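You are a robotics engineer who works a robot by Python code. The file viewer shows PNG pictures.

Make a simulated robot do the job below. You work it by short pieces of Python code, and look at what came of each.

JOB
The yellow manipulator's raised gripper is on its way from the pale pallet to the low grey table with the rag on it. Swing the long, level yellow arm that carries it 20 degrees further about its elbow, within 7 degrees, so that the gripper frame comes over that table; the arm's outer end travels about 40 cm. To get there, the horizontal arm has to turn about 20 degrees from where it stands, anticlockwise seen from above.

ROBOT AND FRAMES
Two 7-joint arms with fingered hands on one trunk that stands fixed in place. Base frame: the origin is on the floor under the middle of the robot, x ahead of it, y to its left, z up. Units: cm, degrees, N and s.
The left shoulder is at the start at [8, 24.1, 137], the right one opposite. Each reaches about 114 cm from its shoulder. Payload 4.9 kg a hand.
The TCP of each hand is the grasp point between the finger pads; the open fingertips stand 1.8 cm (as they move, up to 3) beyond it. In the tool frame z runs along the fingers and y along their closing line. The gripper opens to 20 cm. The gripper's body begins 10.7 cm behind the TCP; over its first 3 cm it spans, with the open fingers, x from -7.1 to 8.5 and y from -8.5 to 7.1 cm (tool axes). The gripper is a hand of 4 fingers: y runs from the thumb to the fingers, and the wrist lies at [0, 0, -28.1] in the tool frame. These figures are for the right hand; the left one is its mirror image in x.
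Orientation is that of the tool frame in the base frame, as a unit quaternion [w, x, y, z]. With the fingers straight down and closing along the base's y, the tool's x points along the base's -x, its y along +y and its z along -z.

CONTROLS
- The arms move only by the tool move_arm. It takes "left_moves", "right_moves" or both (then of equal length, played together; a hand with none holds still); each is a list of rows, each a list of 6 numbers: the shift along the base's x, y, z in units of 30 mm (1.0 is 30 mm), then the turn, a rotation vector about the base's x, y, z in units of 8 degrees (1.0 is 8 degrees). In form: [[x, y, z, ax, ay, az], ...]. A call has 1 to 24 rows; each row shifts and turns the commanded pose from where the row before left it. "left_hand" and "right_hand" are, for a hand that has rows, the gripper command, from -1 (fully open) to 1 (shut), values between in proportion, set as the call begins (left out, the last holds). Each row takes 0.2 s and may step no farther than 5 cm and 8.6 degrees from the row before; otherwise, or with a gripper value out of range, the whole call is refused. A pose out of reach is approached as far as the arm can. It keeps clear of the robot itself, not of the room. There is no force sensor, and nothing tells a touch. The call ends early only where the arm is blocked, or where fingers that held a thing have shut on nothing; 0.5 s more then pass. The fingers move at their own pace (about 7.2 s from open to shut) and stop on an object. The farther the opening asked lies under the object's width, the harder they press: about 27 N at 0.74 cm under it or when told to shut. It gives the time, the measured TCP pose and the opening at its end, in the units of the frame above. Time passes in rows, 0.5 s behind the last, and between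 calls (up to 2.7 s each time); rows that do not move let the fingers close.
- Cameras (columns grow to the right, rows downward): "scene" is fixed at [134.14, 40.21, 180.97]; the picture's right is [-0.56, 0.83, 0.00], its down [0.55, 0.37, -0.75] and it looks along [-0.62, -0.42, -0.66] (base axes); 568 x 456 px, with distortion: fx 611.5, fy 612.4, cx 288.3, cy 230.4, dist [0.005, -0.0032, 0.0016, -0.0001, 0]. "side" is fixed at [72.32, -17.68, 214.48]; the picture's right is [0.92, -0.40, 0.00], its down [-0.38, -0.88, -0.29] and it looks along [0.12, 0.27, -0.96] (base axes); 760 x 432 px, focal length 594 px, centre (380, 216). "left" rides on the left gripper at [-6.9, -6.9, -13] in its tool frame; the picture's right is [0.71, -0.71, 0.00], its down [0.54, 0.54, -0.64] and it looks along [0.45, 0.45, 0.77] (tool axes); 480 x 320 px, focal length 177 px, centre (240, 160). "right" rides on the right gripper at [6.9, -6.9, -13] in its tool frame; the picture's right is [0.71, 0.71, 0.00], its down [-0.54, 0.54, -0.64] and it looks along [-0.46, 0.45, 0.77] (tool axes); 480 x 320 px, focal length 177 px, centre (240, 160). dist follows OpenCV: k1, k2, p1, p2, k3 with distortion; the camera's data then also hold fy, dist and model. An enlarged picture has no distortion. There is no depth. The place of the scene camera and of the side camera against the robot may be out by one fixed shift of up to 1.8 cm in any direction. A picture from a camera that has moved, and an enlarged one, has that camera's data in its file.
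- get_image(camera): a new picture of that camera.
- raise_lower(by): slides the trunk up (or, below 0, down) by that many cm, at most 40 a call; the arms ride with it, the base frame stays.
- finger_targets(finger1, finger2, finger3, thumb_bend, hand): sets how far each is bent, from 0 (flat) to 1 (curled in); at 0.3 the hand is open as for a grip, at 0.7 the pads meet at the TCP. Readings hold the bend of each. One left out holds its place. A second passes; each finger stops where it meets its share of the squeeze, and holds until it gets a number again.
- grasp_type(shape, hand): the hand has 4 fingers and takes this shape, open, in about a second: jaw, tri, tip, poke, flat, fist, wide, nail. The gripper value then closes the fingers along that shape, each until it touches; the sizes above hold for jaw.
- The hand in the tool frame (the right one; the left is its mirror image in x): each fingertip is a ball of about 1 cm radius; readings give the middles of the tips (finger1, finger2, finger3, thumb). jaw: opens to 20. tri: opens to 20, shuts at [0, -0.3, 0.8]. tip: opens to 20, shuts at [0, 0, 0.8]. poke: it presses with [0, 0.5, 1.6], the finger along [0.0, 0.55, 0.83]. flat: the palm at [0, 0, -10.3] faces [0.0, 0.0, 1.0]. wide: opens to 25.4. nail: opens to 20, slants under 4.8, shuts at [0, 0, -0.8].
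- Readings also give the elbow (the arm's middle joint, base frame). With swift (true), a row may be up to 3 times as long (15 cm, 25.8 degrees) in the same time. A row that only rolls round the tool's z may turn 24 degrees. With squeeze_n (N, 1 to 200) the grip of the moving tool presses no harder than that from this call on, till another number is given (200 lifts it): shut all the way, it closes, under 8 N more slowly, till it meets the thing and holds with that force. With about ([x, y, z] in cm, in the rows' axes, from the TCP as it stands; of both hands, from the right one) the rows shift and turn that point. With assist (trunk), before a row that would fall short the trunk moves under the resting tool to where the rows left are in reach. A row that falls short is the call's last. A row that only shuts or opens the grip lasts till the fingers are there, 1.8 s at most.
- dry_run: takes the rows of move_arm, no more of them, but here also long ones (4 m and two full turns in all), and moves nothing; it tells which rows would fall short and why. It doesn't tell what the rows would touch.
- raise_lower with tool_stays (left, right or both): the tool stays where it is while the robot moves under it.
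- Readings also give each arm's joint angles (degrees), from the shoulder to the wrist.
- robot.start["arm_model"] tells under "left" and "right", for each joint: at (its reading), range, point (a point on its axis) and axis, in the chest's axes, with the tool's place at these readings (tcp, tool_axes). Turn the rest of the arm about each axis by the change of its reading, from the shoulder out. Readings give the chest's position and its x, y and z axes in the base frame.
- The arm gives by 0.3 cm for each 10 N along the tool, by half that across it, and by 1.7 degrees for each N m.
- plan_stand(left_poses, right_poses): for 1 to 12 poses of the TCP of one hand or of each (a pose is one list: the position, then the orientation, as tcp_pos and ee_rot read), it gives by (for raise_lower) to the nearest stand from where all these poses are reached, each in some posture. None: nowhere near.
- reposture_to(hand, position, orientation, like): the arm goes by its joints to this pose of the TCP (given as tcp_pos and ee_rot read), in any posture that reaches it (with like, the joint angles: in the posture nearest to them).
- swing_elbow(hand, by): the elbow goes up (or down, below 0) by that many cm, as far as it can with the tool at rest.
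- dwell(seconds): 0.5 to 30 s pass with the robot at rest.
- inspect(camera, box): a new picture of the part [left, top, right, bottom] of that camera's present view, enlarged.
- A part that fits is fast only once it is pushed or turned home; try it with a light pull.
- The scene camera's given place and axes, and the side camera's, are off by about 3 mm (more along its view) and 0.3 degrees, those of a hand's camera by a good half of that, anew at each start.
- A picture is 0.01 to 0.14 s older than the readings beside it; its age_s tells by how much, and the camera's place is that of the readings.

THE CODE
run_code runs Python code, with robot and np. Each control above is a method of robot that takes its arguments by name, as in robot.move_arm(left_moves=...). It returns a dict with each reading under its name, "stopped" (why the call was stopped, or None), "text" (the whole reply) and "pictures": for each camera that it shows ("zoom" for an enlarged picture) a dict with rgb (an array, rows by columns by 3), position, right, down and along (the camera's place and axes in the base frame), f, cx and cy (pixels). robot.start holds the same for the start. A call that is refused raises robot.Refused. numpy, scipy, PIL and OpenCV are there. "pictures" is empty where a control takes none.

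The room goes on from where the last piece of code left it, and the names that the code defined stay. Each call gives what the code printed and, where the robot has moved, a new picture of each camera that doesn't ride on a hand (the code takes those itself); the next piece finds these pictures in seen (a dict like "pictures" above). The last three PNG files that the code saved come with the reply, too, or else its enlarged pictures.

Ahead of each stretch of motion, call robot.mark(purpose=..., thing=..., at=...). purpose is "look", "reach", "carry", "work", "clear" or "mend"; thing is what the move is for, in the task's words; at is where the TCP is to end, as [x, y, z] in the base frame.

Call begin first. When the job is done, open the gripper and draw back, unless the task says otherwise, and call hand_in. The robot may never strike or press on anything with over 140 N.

Request:
begin()

```text
The code runs in /workdir/runs/start0.
clock: 0.0
left_tcp_pos: [60.63, 22.97, 138.84]
left_ee_rot: [-0.001, 0.0, 1.0, 0.0]
left_finger_gap: 19.98
left_shape: jaw
left_bend: [0.3, 0.3, 0.3, 0.3]
left_fingertips: [[-11.03, 0.03, 0.83], [-0.06, 10.98, 0.82], [10.99, 0.02, 0.91], [-0.01, -11.0, 0.87]]
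left_joint angles: [51.2, 108.7, -65.9, 103.1, -65.4, 107.6, -30.2]
left_elbow: [37.16, 54.2, 152.96]
right_tcp_pos: [71.82, -37.99, 134.96]
right_ee_rot: [-0.002, 0.0, 1.0, 0.001]
right_finger_gap: 19.98
right_shape: jaw
right_bend: [0.3, 0.3, 0.3, 0.3]
right_fingertips: [[10.85, -0.02, 0.8], [0.05, 10.96, 0.81], [-10.97, 0.07, 0.74], [-0.04, -11.08, 0.76]]
right_joint angles: [-30.4, 111.0, 80.2, 83.4, 70.0, 101.4, 33.2]
right_elbow: [45.85, -6.64, 153.58]
trunk travel left (down, up): [-38.8, 45.2]
chest position: [0.71, 0.22, 136.96]
chest axes: [[1.0, -0.0002, -0.0051], [0.0002, 1.0, -0.0011], [0.0051, 0.0011, 1.0]]
at 0 s; pictures: scene, side
```

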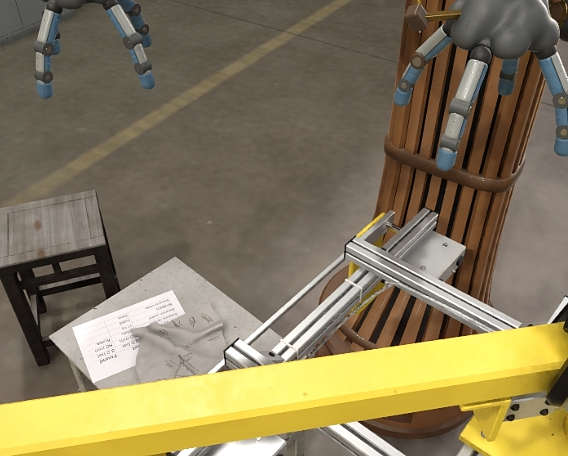

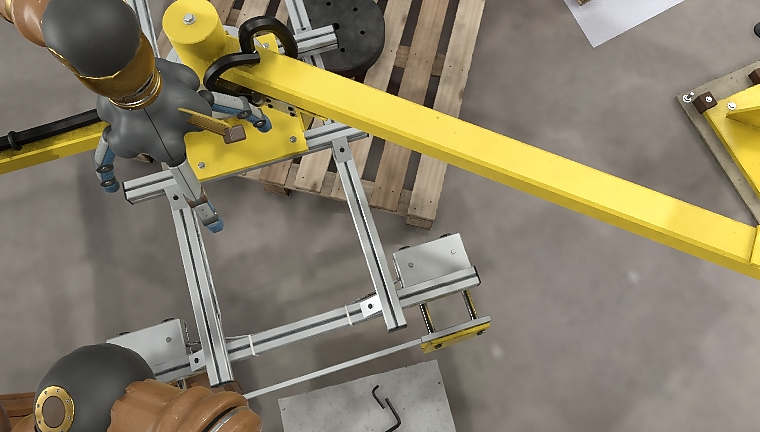

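```python
from PIL import Image
import cv2
print(robot.start.keys())
P={}
for c in ['scene','side','left','right']:
    r=robot.get_image(camera=c)
    p=r['pictures'][c]; P[c]=p
    print(c,{k:v for k,v in p.items() if k!='rgb'})
def save(p,name,s=2):
    im=Image.fromarray(p['rgb']); im=im.resize((int(im.width*s),int(im.height*s)),Image.LANCZOS); im.save(name)
save(P['side'],'side0.png');save(P['left'],'left0.png');save(P['right'],'right0.png')
print(robot.start['arm_model'])
```

```text
dict_keys(['stopped', 'text', 'clock', 'left_tcp_pos', 'left_ee_rot', 'left_finger_gap', 'left_shape', 'left_bend', 'left_fingertips', 'left_joint angles', 'left_elbow', 'right_tcp_pos', 'right_ee_rot', 'right_finger_gap', 'right_shape', 'right_bend', 'right_fingertips', 'right_joint angles', 'right_elbow', 'trunk travel left (down, up)', 'chest position', 'chest axes', 'pictures', 'arm_model'])
scene {'position': array([134.14,  40.21, 180.97]), 'right': array([-0.5556,  0.8314,  0.    ]), 'down': array([ 0.5483,  0.3664, -0.7517]), 'along': array([-0.625 , -0.4177, -0.6595]), 'f': 611.5, 'cx': 288.3, 'cy': 230.4, 'fy': 612.4, 'dist': array([ 0.005 , -0.0032,  0.0016, -0.0001,  0.    ]), 'model': 'radial', 'age_s': 0.054}
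side {'position': array([ 72.32, -17.68, 214.48]), 'right': array([ 0.9154, -0.4025,  0.    ]), 'down': array([-0.3847, -0.8751, -0.2936]), 'along': array([ 0.1182,  0.2688, -0.9559]), 'f': 593.5, 'cx': 380.0, 'cy': 216.0, 'age_s': 0.034}
left {'position': array([ 67.67,  15.85, 151.63]), 'right': array([-0.7081, -0.7062,  0.001 ]), 'down': array([-0.5398,  0.5422,  0.6439]), 'along': array([-0.4553,  0.4554, -0.7651]), 'f': 177.4, 'cx': 240.0, 'cy': 160.0, 'age_s': 0.023}
right {'position': array([ 64.89, -44.88, 147.86]), 'right': array([-7.070e-01,  7.072e-01,  3.000e-04]), 'down': array([0.5423, 0.5419, 0.642 ]), 'along': array([ 0.4539,  0.4541, -0.7667]), 'f': 177.4, 'cx': 240.0, 'cy': 160.0, 'age_s': 0.033}
{'left': {'at': [51.23, 108.68, -65.86, 103.12, -65.39, 107.64, -30.23], 'range': [[-107.0, 107.0], [-66.0, 124.0], [-147.0, 147.0], [2.0, 147.0], [-164.0, 164.0], [-115.0, 115.0], [-172.0, 172.0]], 'point': [[7.25, 23.93, 11.11], [7.31, 23.95, 0.08], [15.24, 33.85, 4.43], [36.36, 54.17, 16.19], [45.63, 45.63, 21.9], [59.02, 22.5, 30.5], [59.08, 22.51, 23.5]], 'axis': [[-0.0051, -0.0011, 1.0], [0.7797, -0.6261, 0.0033], [-0.5915, -0.7383, -0.3241], [0.5062, -0.0272, -0.862], [-0.477, 0.8239, -0.3061], [0.8641, 0.5033, 0.0085], [-0.0089, -0.0015, 1.0]], 'slides': [False, False, False, False, False, False, False], 'tcp': [59.27, 22.54, 2.43], 'tool_axes': [[-1.0, 0.0002, -0.0089], [0.0001, 1.0, 0.0015], [0.0089, 0.0015, -1.0]]}, 'right': {'at': [-30.41, 111.02, 80.18, 83.4, 70.03, 101.4, 33.2], 'range': [[-107.0, 107.0], [-66.0, 124.0], [-147.0, 147.0], [2.0, 147.0], [-164.0, 164.0], [-115.0, 115.0], [-172.0, 172.0]], 'point': [[7.25, -24.25, 11.06], [7.31, -24.24, 0.03], [18.08, -17.91, 4.9], [45.07, -6.78, 16.94], [55.22, -15.26, 21.01], [70.23, -38.3, 26.66],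 [70.29, -38.29, 19.66]], 'axis': [[0.0051, 0.0011, -1.0], [0.5062, -0.8624, 0.0016], [0.8032, 0.4721, 0.3632], [0.3958, 0.0328, -0.9178], [0.5346, -0.8208, 0.2012], [0.837, 0.5472, 0.0084], [0.009, 0.0016, -1.0]], 'slides': [False, False, False, False, False, False, False], 'tcp': [70.48, -38.25, -1.41], 'tool_axes': [[-1.0, 0.0005, -0.009], [0.0005, 1.0, 0.0016], [0.009, 0.0016, -1.0]]}}
at 0 s; pictures: side0.png, left0.png, right0.png
```

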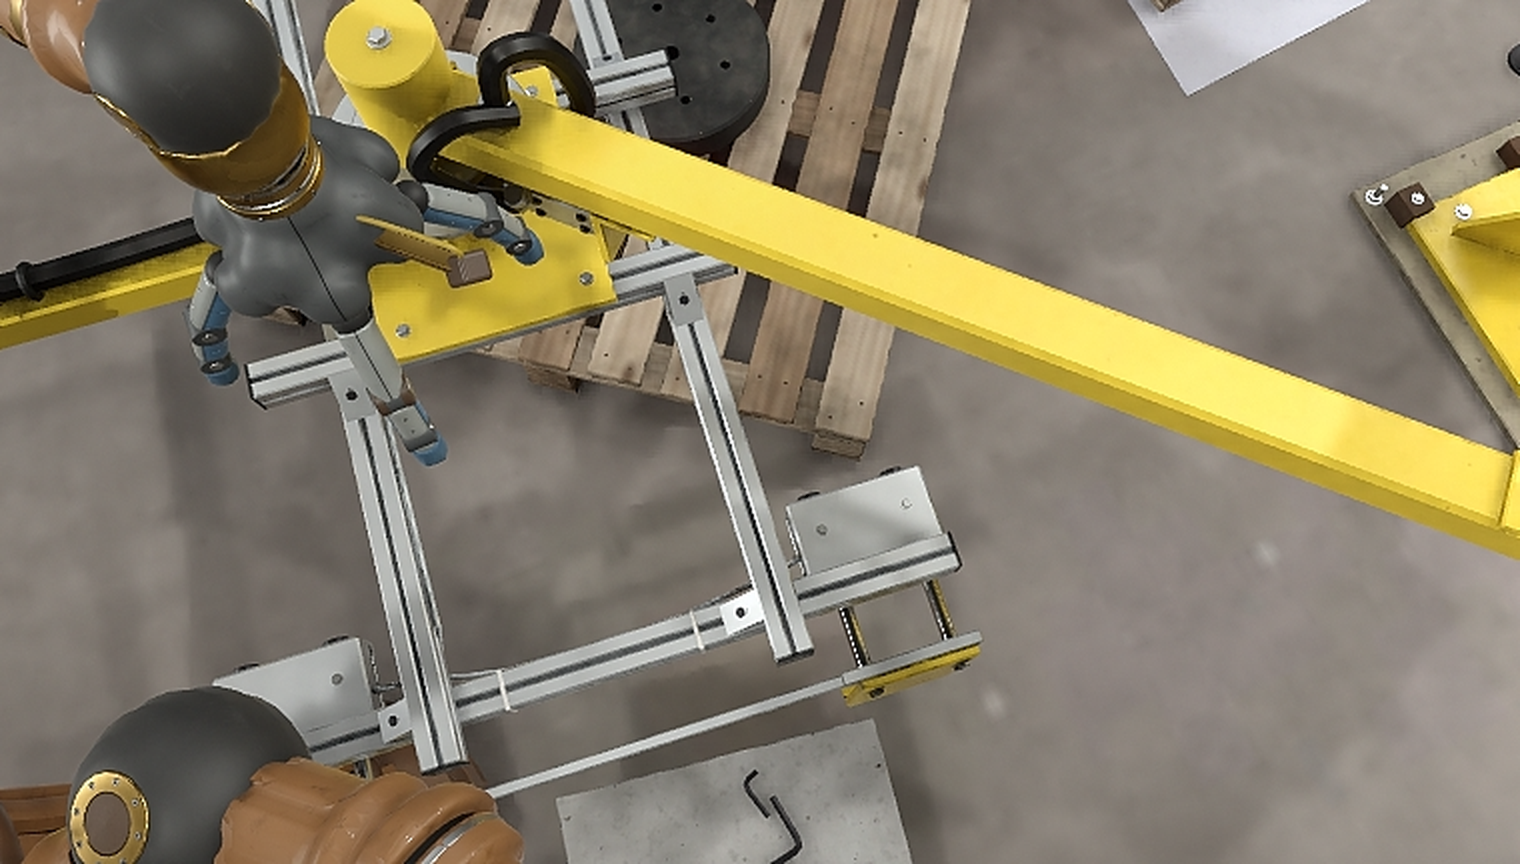

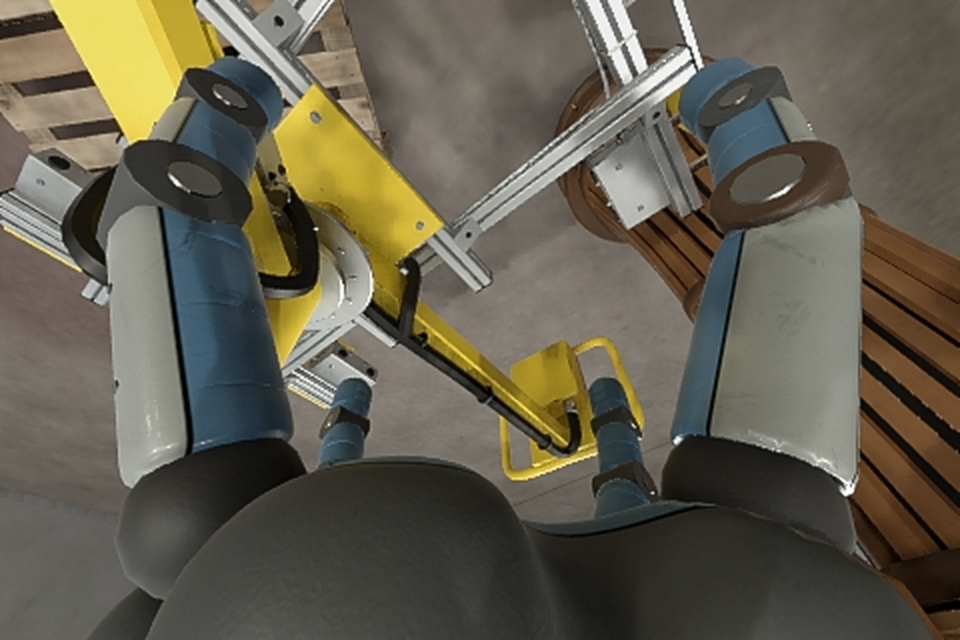

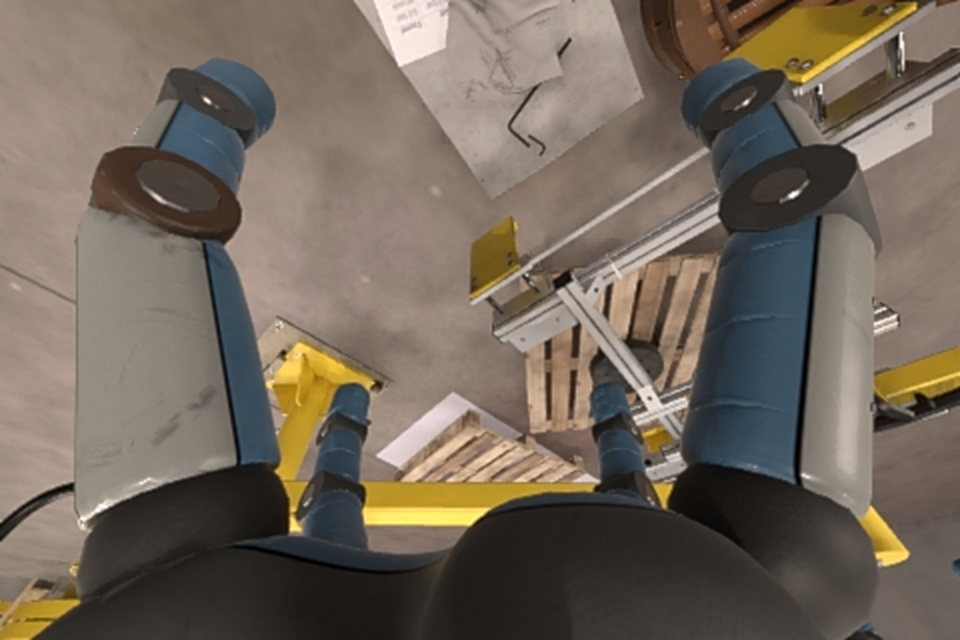

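```python
save(P['scene'],'scene0.png',2.4)
r=robot.inspect(camera='side',box=[560,140,760,300]); z1=r['pictures']['zoom']; Image.fromarray(z1['rgb']).save('z1.png')
print({k:v for k,v in z1.items() if k!='rgb'}, z1['rgb'].shape)
r=robot.inspect(camera='right',box=[0,140,240,320]); z2=r['pictures']['zoom']; Image.fromarray(z2['rgb']).save('z2.png')
print({k:v for k,v in z2.items() if k!='rgb'}, z2['rgb'].shape)
```

```text
{'position': array([ 72.32, -17.68, 214.48]), 'right': array([ 0.9154, -0.4025,  0.    ]), 'down': array([-0.3847, -0.8751, -0.2936]), 'along': array([ 0.1182,  0.2688, -0.9559]), 'f': 1602.3, 'cx': -266.0, 'cy': 205.2, 'age_s': 0.034} (432, 760, 3)
{'position': array([ 64.89, -44.88, 147.86]), 'right': array([-7.070e-01,  7.072e-01,  3.000e-04]), 'down': array([0.5423, 0.5419, 0.642 ]), 'along': array([ 0.4539,  0.4541, -0.7667]), 'f': 315.3, 'cx': 426.7, 'cy': 35.6, 'age_s': 0.033} (320, 480, 3)
at 0 s; pictures: scene0.png, z1.png, z2.png
```

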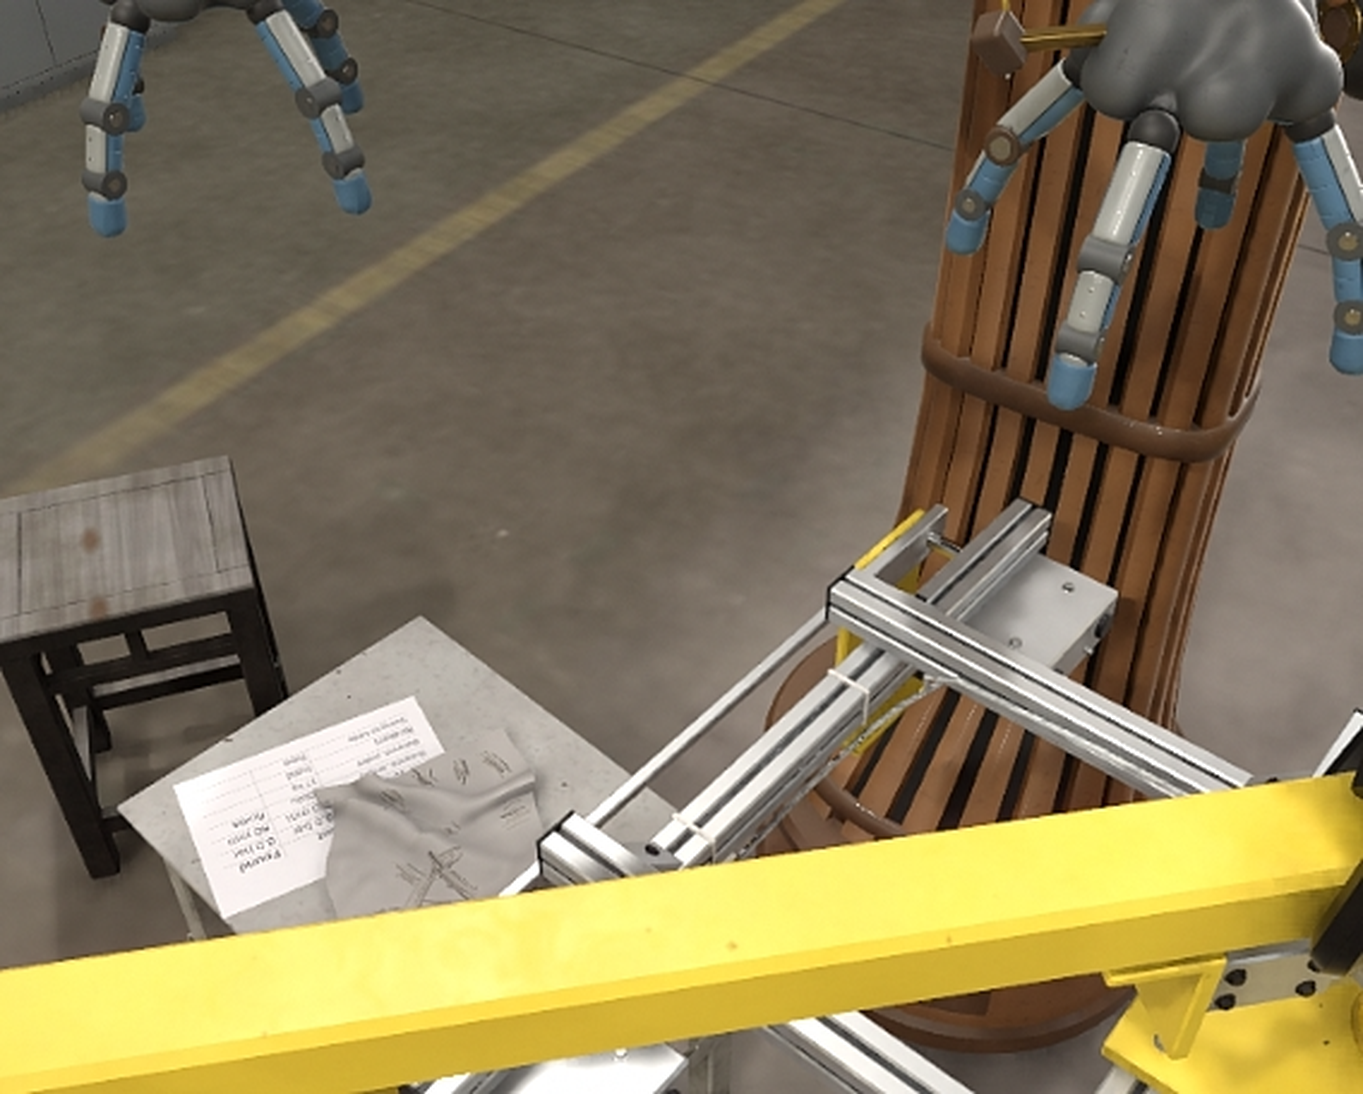

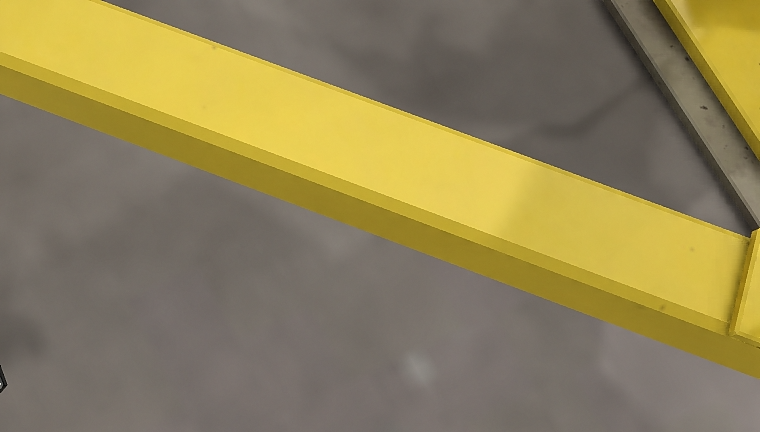

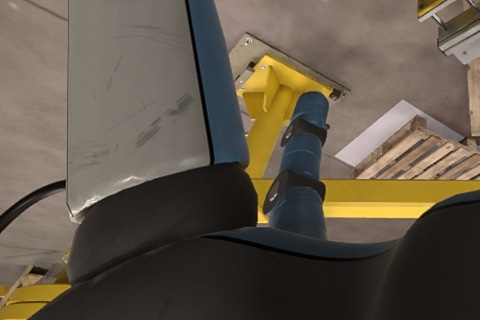

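```python
def ray(p,u,v):
    f=p['f']; fy=p.get('fy',f)
    if 'dist' in p and p['dist'] is not None:
        K=np.array([[f,0,p['cx']],[0,fy,p['cy']],[0,0,1.]])
        x,y=cv2.undistortPoints(np.array([[[u,v]]],float),K,np.array(p['dist']))[0,0]
    else: x=(u-p['cx'])/f; y=(v-p['cy'])/fy
    d=np.array(p['along'])+x*np.array(p['right'])+y*np.array(p['down'])
    return np.array(p['position'],float), d/np.linalg.norm(d)
def atz(p,u,v,z):
    o,d=ray(p,u,v); return o+d*(z-o[2])/d[2]
def proj(p,X):
    X=np.array(X,float)-p['position']; z=X@p['along']
    return np.array([p['cx']+p['f']*(X@p['right'])/z, p['cy']+p.get('fy',p['f'])*(X@p['down'])/z])
def tri(*obs):
    A=np.zeros((3,3));b=np.zeros(3);R=[]
    for p,u,v in obs:
        o,d=ray(p,u,v);M=np.eye(3)-np.outer(d,d);A+=M;b+=M@o;R.append((o,M))
    X=np.linalg.solve(A,b)
    return X.round(1),[round(float(np.linalg.norm(M@(X-o))),2) for o,M in R]
np.set_printoptions(precision=2,suppress=True)
S,D,L,R=P['scene'],P['side'],P['left'],P['right']
# fingertips check
from scipy.spatial.transform import Rotation as Rot
def Rm(q): return Rot.from_quat([q[1],q[2],q[3],q[0]]).as_matrix()
st=robot.start
for h in ['left','right']:
    for t in st[h+'_fingertips']:
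        X=np.array(st[h+'_tcp_pos'])+Rm(st[h+'_ee_rot'])@np.array(t)
        print(h,X,proj(S,X)*2.4,proj(D,X)*2)
print('bar end L',tri((S,842/2.4,578/2.4),(D,443/2,768/2)))
print('bar end R',tri((S,557/2.4,830/2.4),(D,794/2,656/2)))
print('bolt',tri((S,1015/2.4,642/2.4),(D,337/2,680/2),(L,617/2,168/2)))
print('plate bolts',tri((D,587/2,279/2),(L,315/2,117/2)),tri((D,403/2,330/2),(L,420/2,226/2)))
print('table corner',tri((D,873/2,720/2),(R,493/2,198/2)),tri((D,557/2,799/2),(R,643/2,96/2)))
for z in [100,105,110,115,120,125]:
    print(z,'side far',atz(D,600/2,123/2,z),atz(D,1500/2,450/2,z),'near',atz(D,600/2,188/2,z),atz(D,1500/2,521/2,z))
    print('   scene top(robot side)',atz(S,0,970/2.4,z),atz(S,1300/2.4,779/2.4,z),'other',atz(S,100/2.4,1080/2.4,z),atz(S,1300/2.4,872/2.4,z))
```

```text
left [ 71.66  23.   137.99] [1093.45  390.29] [519.99 249.85]
left [ 60.69  33.95 138.02] [1371.89  356.32] [324.14 178.79]
left [ 49.64  22.99 137.95] [1233.82  215.27] [218.55 367.9 ]
left [ 60.64  11.97 137.97] [987.83 240.12] [423.11 447.05]
right [ 60.97 -38.01 134.2 ] [364.46 100.58] [ 722.48 1208.16]
right [ 71.77 -27.03 134.17] [373.51 197.91] [812.1  943.55]
right [ 82.79 -37.92 134.18] [132.7  220.72] [1050.   1041.56]
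right [ 71.86 -49.07 134.18] [148.87 118.01] [ 972.3  1322.62]
bar end L (array([44.8, -2.8, 92. ]), [0.34, 0.34])
bar end R (array([81.4, -6.8, 91.7]), [0.46, 0.46])
bolt (array([35.5, 11.8, 84. ]), [0.89, 0.17, 0.87])
plate bolts (array([76.8, 39.4, 95.4]), [0.05, 0.05]) (array([57. , 39.8, 99.5]), [0.05, 0.05])
table corner (array([ 90.4, -14.5,  45.1]), [0.42, 0.42]) (array([46.7, -6.9, 46.1]), [0.32, 0.32])
100 side far [ 84.68  54.03 100.  ] [153.74 -17.13 100.  ] near [ 81.77  46.61 100.  ] [149.59 -23.27 100.  ]
   scene top(robot side) [114.76 -25.28 100.  ] [ 53.57  38.38 100.  ] other [116.2 -14.  100. ] [ 61.63  40.76 100.  ]
105 side far [ 84.14  50.89 105.  ] [150.19 -17.16 105.  ] near [ 81.35  43.8  105.  ] [146.21 -23.02 105.  ]
   scene top(robot side) [115.96 -21.23 105.  ] [ 58.55  38.5  105.  ] other [117.31 -10.65 105.  ] [ 66.11  40.72 105.  ]
110 side far [ 83.6   47.76 110.  ] [146.63 -17.18 110.  ] near [ 80.94  41.   110.  ] [142.84 -22.78 110.  ]
   scene top(robot side) [117.16 -17.19 110.  ] [ 63.52  38.61 110.  ] other [118.42  -7.3  110.  ] [ 70.59  40.69 110.  ]
115 side far [ 83.06  44.63 115.  ] [143.07 -17.2  115.  ] near [ 80.53  38.19 115.  ] [139.46 -22.54 115.  ]
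   scene top(robot side) [118.35 -13.15 115.  ] [ 68.5   38.72 115.  ] other [119.53  -3.95 115.  ] [ 75.07  40.66 115.  ]
120 side far [ 82.52  41.5  120.  ] [139.52 -17.23 120.  ] near [ 80.12  35.38 120.  ] [136.09 -22.29 120.  ]
   scene top(robot side) [119.55  -9.1  120.  ] [ 73.47  38.83 120.  ] other [120.63  -0.61 120.  ] [ 79.54  40.62 120.  ]
125 side far [ 81.98  38.37 125.  ] [135.96 -17.25 125.  ] near [ 79.7   32.57 125.  ] [132.71 -22.05 125.  ]
   scene top(robot side) [120.75  -5.06 125.  ] [ 78.45  38.95 125.  ] other [121.74   2.74 125.  ] [ 84.02  40.59 125.  ]
at 0 s; pictures: none, as the robot has not moved
```

```python
def zoom(cam,box,name,s=1.6):
    z=robot.inspect(camera=cam,box=box)['pictures']['zoom']; save(z,name,s); return z
z3=zoom('side',[140,0,400,150],'z3.png',2)
z4=zoom('left',[160,110,360,250],'z4.png',2.5)
z5=zoom('scene',[400,300,568,456],'z5.png',2)
```

```text
at 0 s; pictures: z3.png, z4.png, z5.png
```

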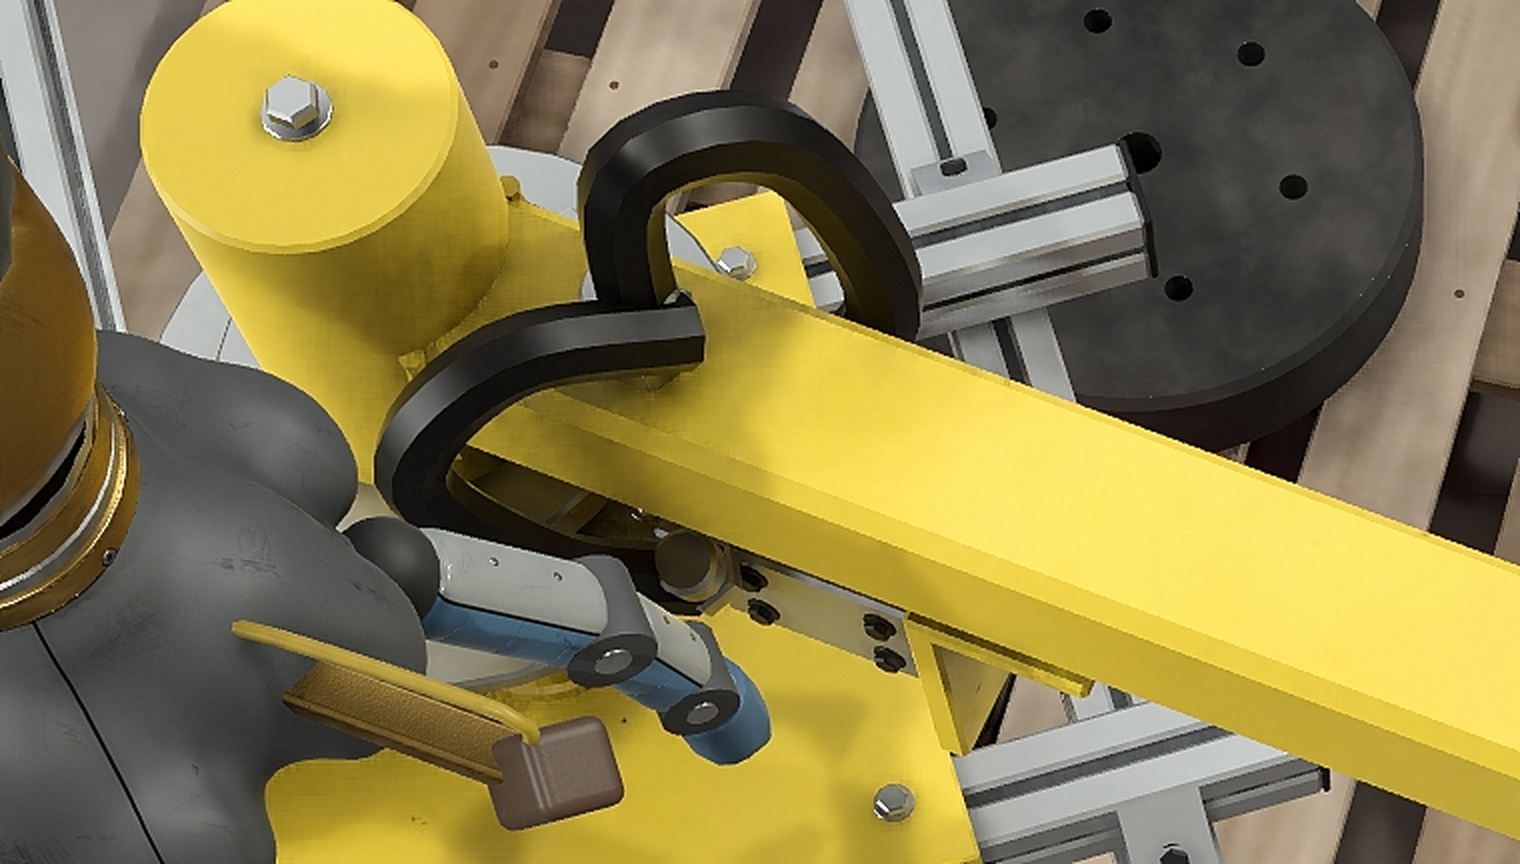

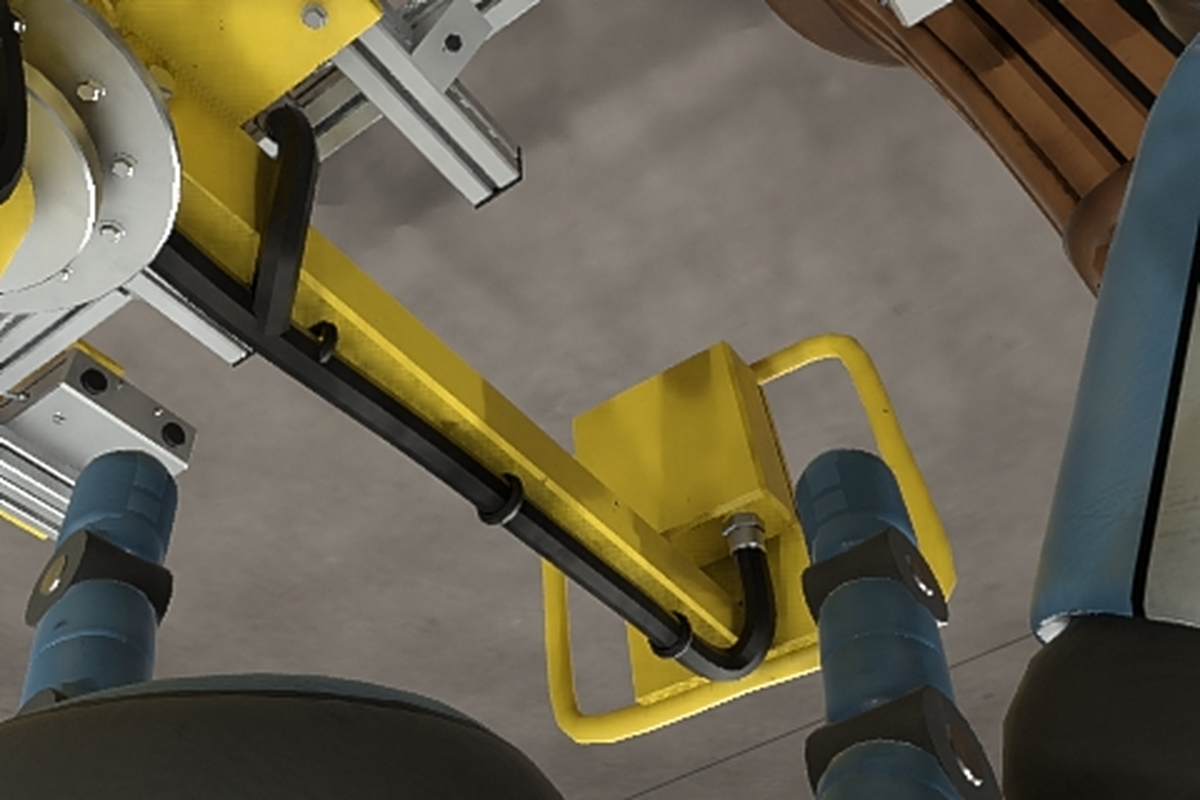

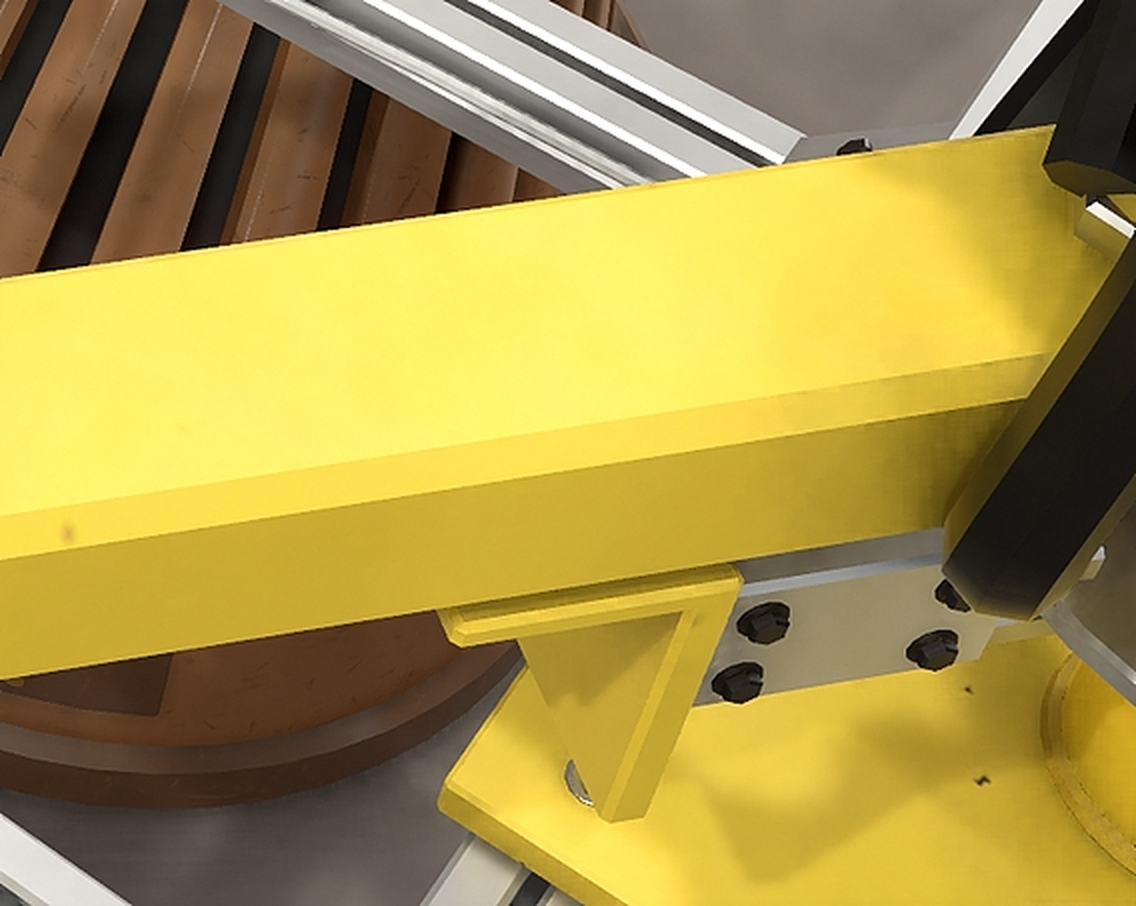

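```python
z6=zoom('side',[0,80,260,250],'z6.png',2)
z7=zoom('left',[260,0,480,320],'z7.png',3)
z8=zoom('side',[0,290,260,432],'z8.png',2)
for z in (z6,z7,z8): print(z['f'],z['cx'],z['cy'],z['rgb'].shape)
```

```text
1508.1 965.6 345.6 (432, 760, 3)
177.4 240.0 160.0 (320, 480, 3)
1734.7 1110.8 -199.4 (432, 760, 3)
at 0 s; pictures: z6.png, z7.png, z8.png
```

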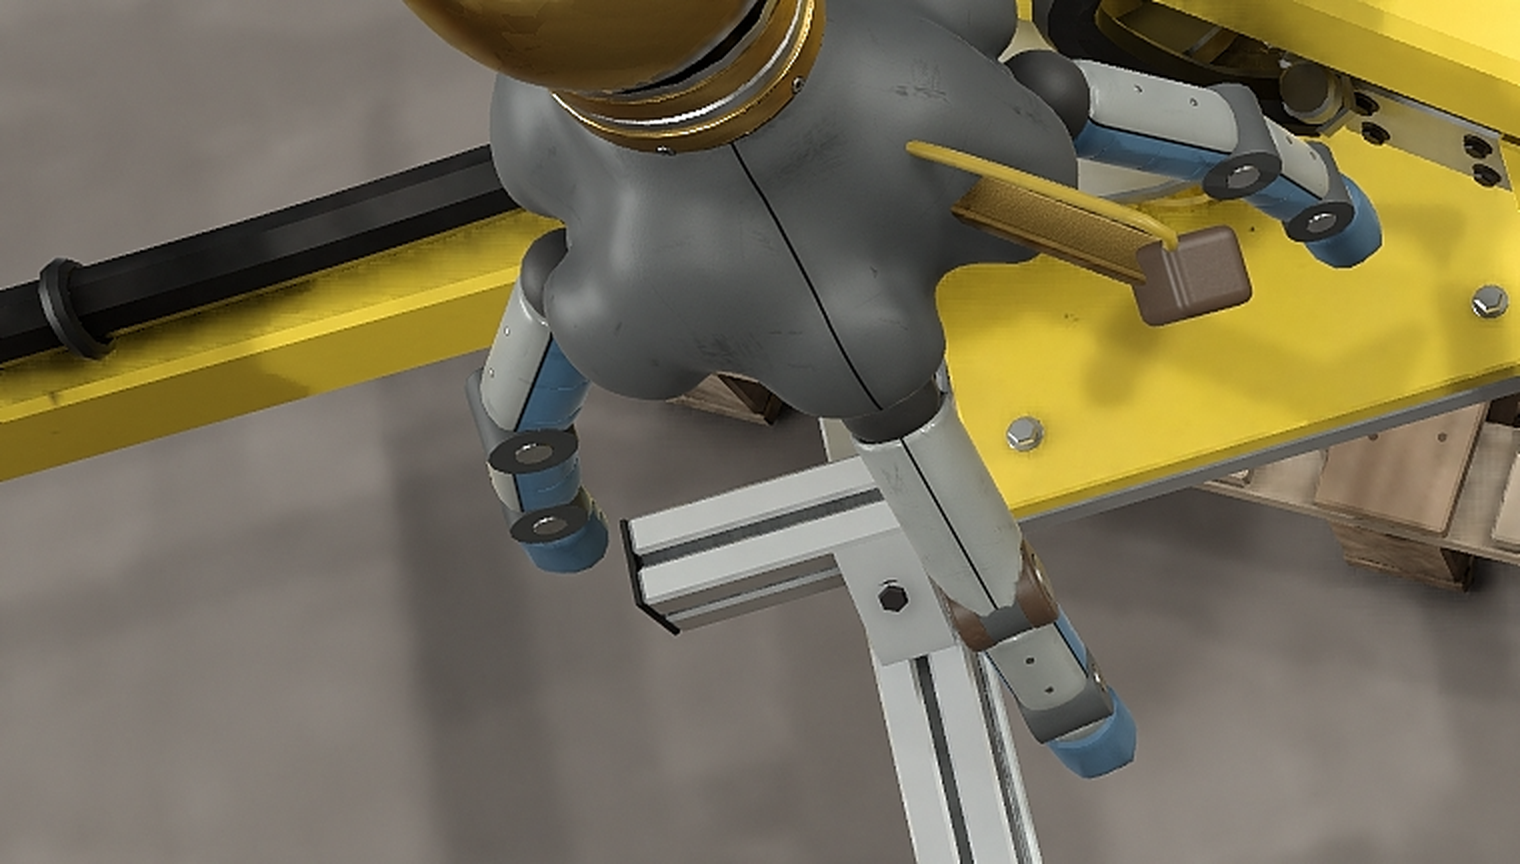

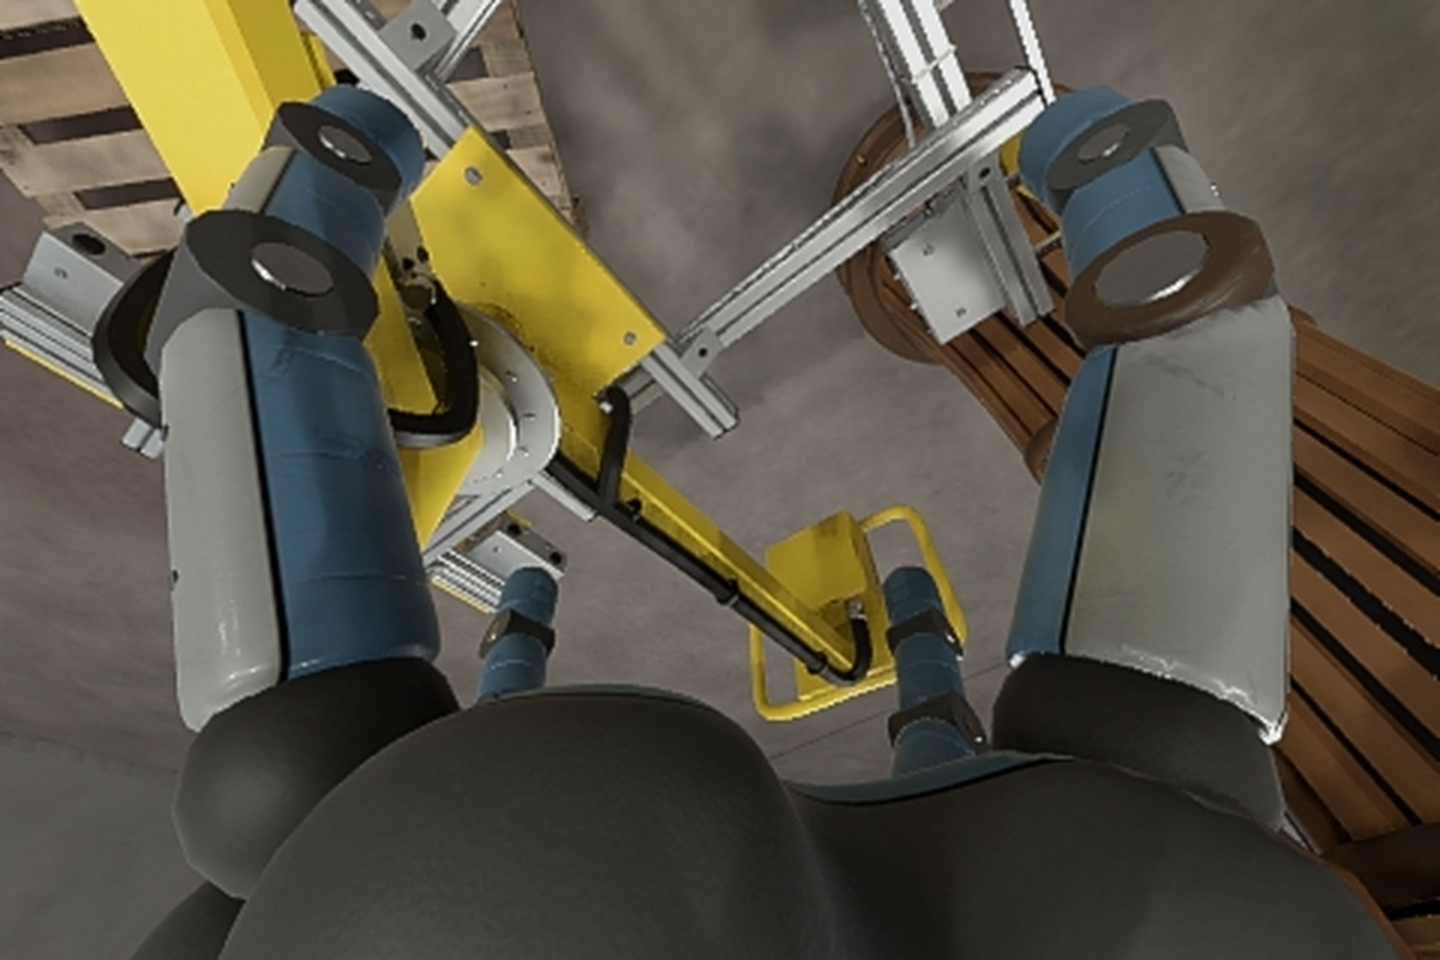

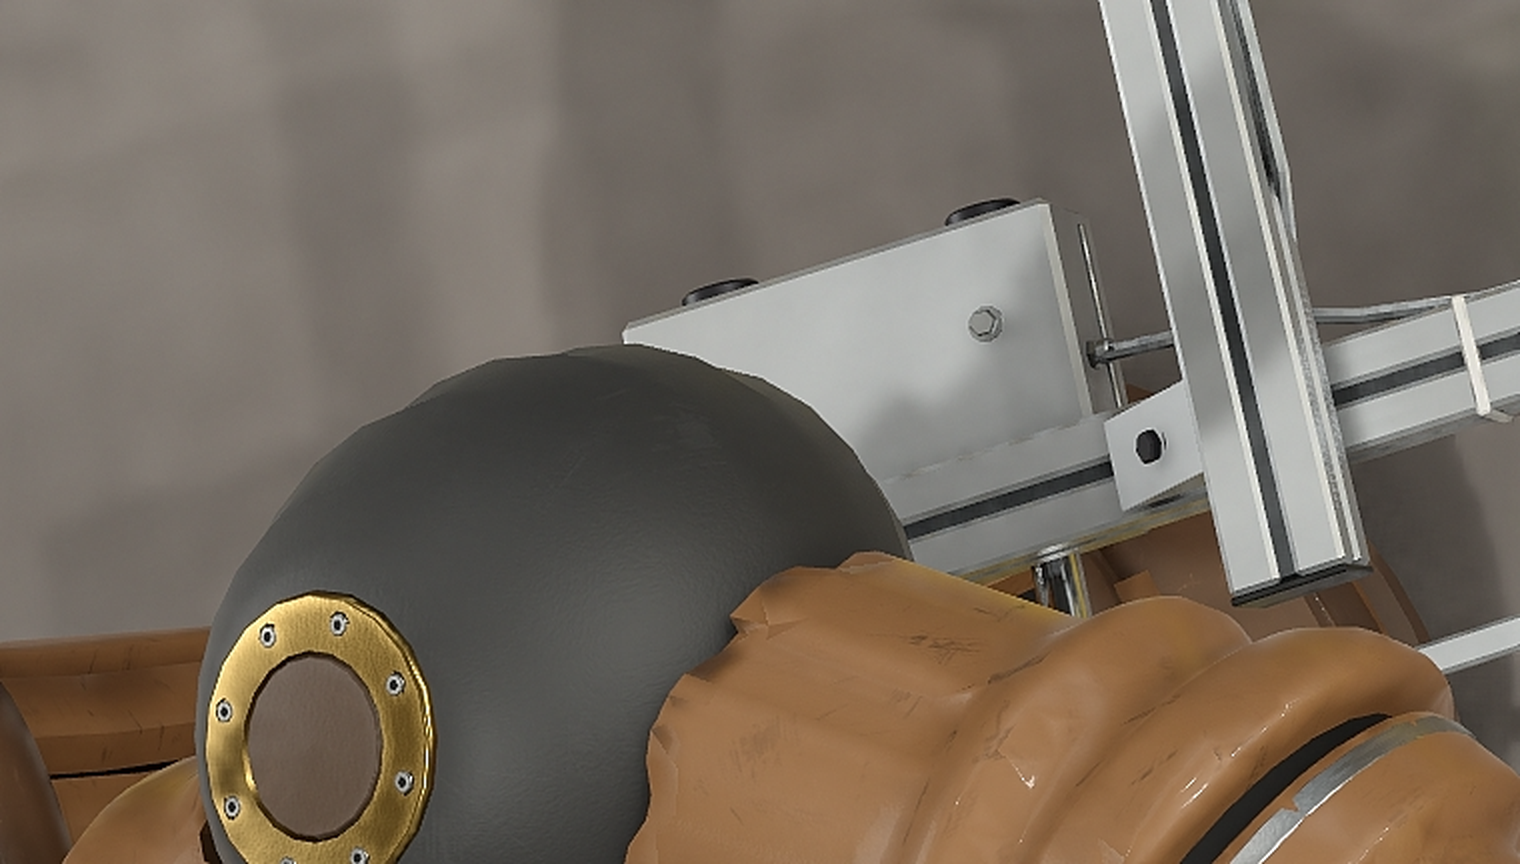

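```python
from scipy.optimize import least_squares
def tobase(z,base,u,v,s=1):
    x=(u/s-z['cx'])/z['f']; y=(v/s-z['cy'])/z.get('fy',z['f'])
    return (base['cx']+base['f']*x, base['cy']+base.get('fy',base['f'])*y)
tips={}
for h in ['left','right']:
    tips[h]=[np.array(st[h+'_tcp_pos'])+Rm(st[h+'_ee_rot'])@np.array(t) for t in st[h+'_fingertips']]
sc=lambda u,v:(u/2.4,v/2.4)
known=[('S',tips['left'][0],sc(1070,387)),('S',tips['left'][1],sc(1352,353)),('S',tips['left'][2],sc(1213,210)),('S',tips['left'][3],sc(964,235)),
('S',tips['right'][0],sc(347,97)),('S',tips['right'][1],sc(353,195)),('S',tips['right'][2],sc(107,217)),('S',tips['right'][3],sc(128,116)),
('D',tips['left'][0],tobase(z6,D,1345,230,2)),('D',tips['left'][2],tobase(z6,D,566,533,2)),('D',tips['left'][3],tobase(z6,D,1095,735,2))]
shared={
'pb1':[('D',tobase(z6,D,1023,434,2)),('L',(630/3,339/3))],
'pb2':[('D',tobase(z6,D,1489,301,2)),('L',(473/3,176/3))],
'bb1':[('D',tobase(z6,D,893,597,2)),('L',(703/3,352/3))],
'bb2':[('D',(342,150)),('L',(418/3,31/3))],
'cb1':[('D',tobase(z8,D,985,324,2)),('L',(928/3,250/3)),('S',sc(1015,642))],
'bb3':[('D',tobase(z8,D,1148,446,2)),('L',(986/3,173/3))],
'cb2':[('S',sc(1068,587)),('L',(961/3,312/3))],
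'tc1':[('D',(873/2,720/2)),('R',(493/2,198/2))],
'tc2':[('D',(557/2,799/2)),('R',(643/2,96/2))],
'endL':[('S',sc(842,578)),('D',(443/2,768/2))],
'endR':[('S',sc(557,830)),('D',(794/2,656/2))],
'clip':[('D',tobase(z6,D,75,305,2)),('L',tobase(z4,L,503,500,2.5))],
}
C0={'S':S,'D':D,'L':L,'R':R}
def adj(p,dp,rv):
    q=dict(p); M=Rot.from_rotvec(np.radians(rv)).as_matrix()
    q['position']=np.array(p['position'])+dp
    for k in ['right','down','along']: q[k]=M@np.array(p[k])
    return q
names=list(shared)
X0=np.array([tri(*[(C0[c],*uv) for c,uv in shared[n]])[0] for n in names])
def cams(x):
    sh=x[:3]; out={}
    for i,c in enumerate('SDLR'):
        out[c]=adj(C0[c],x[3+6*i:6+6*i]+(sh if c in 'SD' else 0),x[6+6*i:9+6*i])
    return out
def res(x):
    C=cams(x); r=list(x[:3]/1.5)
    for i,c in enumerate('SDLR'):
        k=0.3 if c in 'SD' else 0.18
        r+=list(x[3+6*i:9+6*i]/k)
    for c,X,uv in known: r+=list((proj(C[c],X)-uv)/1.2)
    for j,n in enumerate(names):
        X=x[27+3*j:30+3*j]
        for c,uv in shared[n]: r+=list((proj(C[c],X)-uv)/0.7)
    return np.array(r)
sol=least_squares(res,np.r_[np.zeros(27),X0.ravel()])
xcal=sol.x
print(sol.x[:3],sol.x[3:27].reshape(4,6),sol.cost)
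print(sol.fun[27:].round(1))
for j,n in enumerate(names): print(n,sol.x[27+3*j:30+3*j])
def cal(p,c):
    i='SDLR'.index(c); return adj(p,xcal[3+6*i:6+6*i]+(xcal[:3] if c in 'SD' else 0),xcal[6+6*i:9+6*i])
C=cams(xcal); Sc,Dc,Lc,Rc=[C[c] for c in 'SDLR']
for z in [112,115,118,121,124]:
    print(z,'side far',atz(Dc,600/2,123/2,z),atz(Dc,1500/2,450/2,z),'near',atz(Dc,600/2,188/2,z),atz(Dc,1500/2,521/2,z))
    print('   scene top(robot side)',atz(Sc,0,970/2.4,z),atz(Sc,1300/2.4,779/2.4,z),'other',atz(Sc,100/2.4,1080/2.4,z),atz(Sc,1300/2.4,872/2.4,z))
print('base rim',[atz(Sc,*sc(u,v),0) for u,v in [(1000,1051),(900,1030),(1100,1025)]])
```

```text
[-0.73  0.89 -0.49] [[-0.08  0.01  0.01  0.01  0.09 -0.07]
 [ 0.05  0.02 -0.03 -0.24 -0.08 -0.09]
 [-0.01 -0.01  0.06 -0.01  0.04  0.03]
 [ 0.05 -0.   -0.   -0.01 -0.09 -0.03]] 4.4070742403365335
[-0.1 -0.3 -0.7 -0.3  0.3  0.5  0.8  0.4 -0.9  0.1 -0.5 -0.2  0.7  0.
 -0.2 -0.5 -0.6 -0.3  0.4 -0.2 -0.  -0.   0.   0.  -0.   0.  -0.   0.1
 -0.1  0.   0.2  0.1 -0.1  0.3 -0.   0.1 -0.1  0.   0.2 -0.1  0.6 -0.1
  0.3  0.1 -0.  -0.  -0.  -0.1  0.2 -0.   0.1 -0.3 -0.1 -0.  -0.2  0.1
 -0.2  0.1 -0.2  0.2 -0.5  0.1 -0.4 -0.2  0.5 -0.1  0.5  0.2  0.   0.2
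 -0.3  0.2]
pb1 [56.09 41.65 95.66]
pb2 [76.1  37.93 98.82]
bb1 [48.45 37.85 93.61]
bb2 [85.05 33.12 94.95]
cb1 [35.05 12.12 83.79]
bb3 [40.71  4.43 90.24]
cb2 [25.26 13.26 83.91]
tc1 [ 90.22 -14.53  45.55]
tc2 [46.5  -6.64 45.19]
endL [44.11 -2.06 91.55]
endR [80.6  -6.18 91.19]
clip [ 25.64  56.24 106.3 ]
112 side far [ 82.86  46.48 112.  ] [144.37 -16.82 112.  ] near [ 80.26  39.91 112.  ] [140.67 -22.29 112.  ]
   scene top(robot side) [116.76 -14.27 112.  ] [ 64.97  39.66 112.  ] other [117.99  -4.73 112.  ] [ 71.81  41.66 112.  ]
115 side far [ 82.53  44.62 115.  ] [142.23 -16.82 115.  ] near [ 80.01  38.25 115.  ] [138.64 -22.13 115.  ]
   scene top(robot side) [117.48 -11.85 115.  ] [ 67.97  39.72 115.  ] other [118.66  -2.72 115.  ] [ 74.51  41.63 115.  ]
118 side far [ 82.2   42.76 118.  ] [140.09 -16.82 118.  ] near [ 79.75  36.58 118.  ] [136.61 -21.96 118.  ]
   scene top(robot side) [118.21  -9.42 118.  ] [ 70.96  39.79 118.  ] other [119.33  -0.71 118.  ] [ 77.2   41.61 118.  ]
121 side far [ 81.87  40.9  121.  ] [137.95 -16.82 121.  ] near [ 79.5   34.91 121.  ] [134.58 -21.8  121.  ]
   scene top(robot side) [118.94  -6.99 121.  ] [ 73.95  39.85 121.  ] other [120.01   1.3  121.  ] [ 79.9   41.59 121.  ]
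124 side far [ 81.54  39.04 124.  ] [135.81 -16.82 124.  ] near [ 79.25  33.24 124.  ] [132.54 -21.64 124.  ]
   scene top(robot side) [119.66  -4.57 124.  ] [ 76.95  39.91 124.  ] other [120.68   3.3  124.  ] [ 82.59  41.56 124.  ]
base rim [array([23.06, 17.62,  0.  ]), array([27.76,  4.99,  0.  ]), array([11.91, 27.33, -0.  ])]
at 0 s; pictures: none, as the robot has not moved
```

```python
z9=zoom('right',[360,130,480,300],'z9.png',3)
z10=zoom('right',[0,230,120,320],'z10.png',3)
z11=zoom('left',[235,160,335,250],'z11.png',3)
for z in (z9,z10,z11): print(z['f'],z['cx'],z['cy'],z['rgb'].shape)
```

```text
333.9 28.2 56.5 (320, 480, 3)
630.7 853.3 -248.9 (320, 480, 3)
630.7 80.0 0.0 (320, 480, 3)
at 0 s; pictures: z9.png, z10.png, z11.png
```

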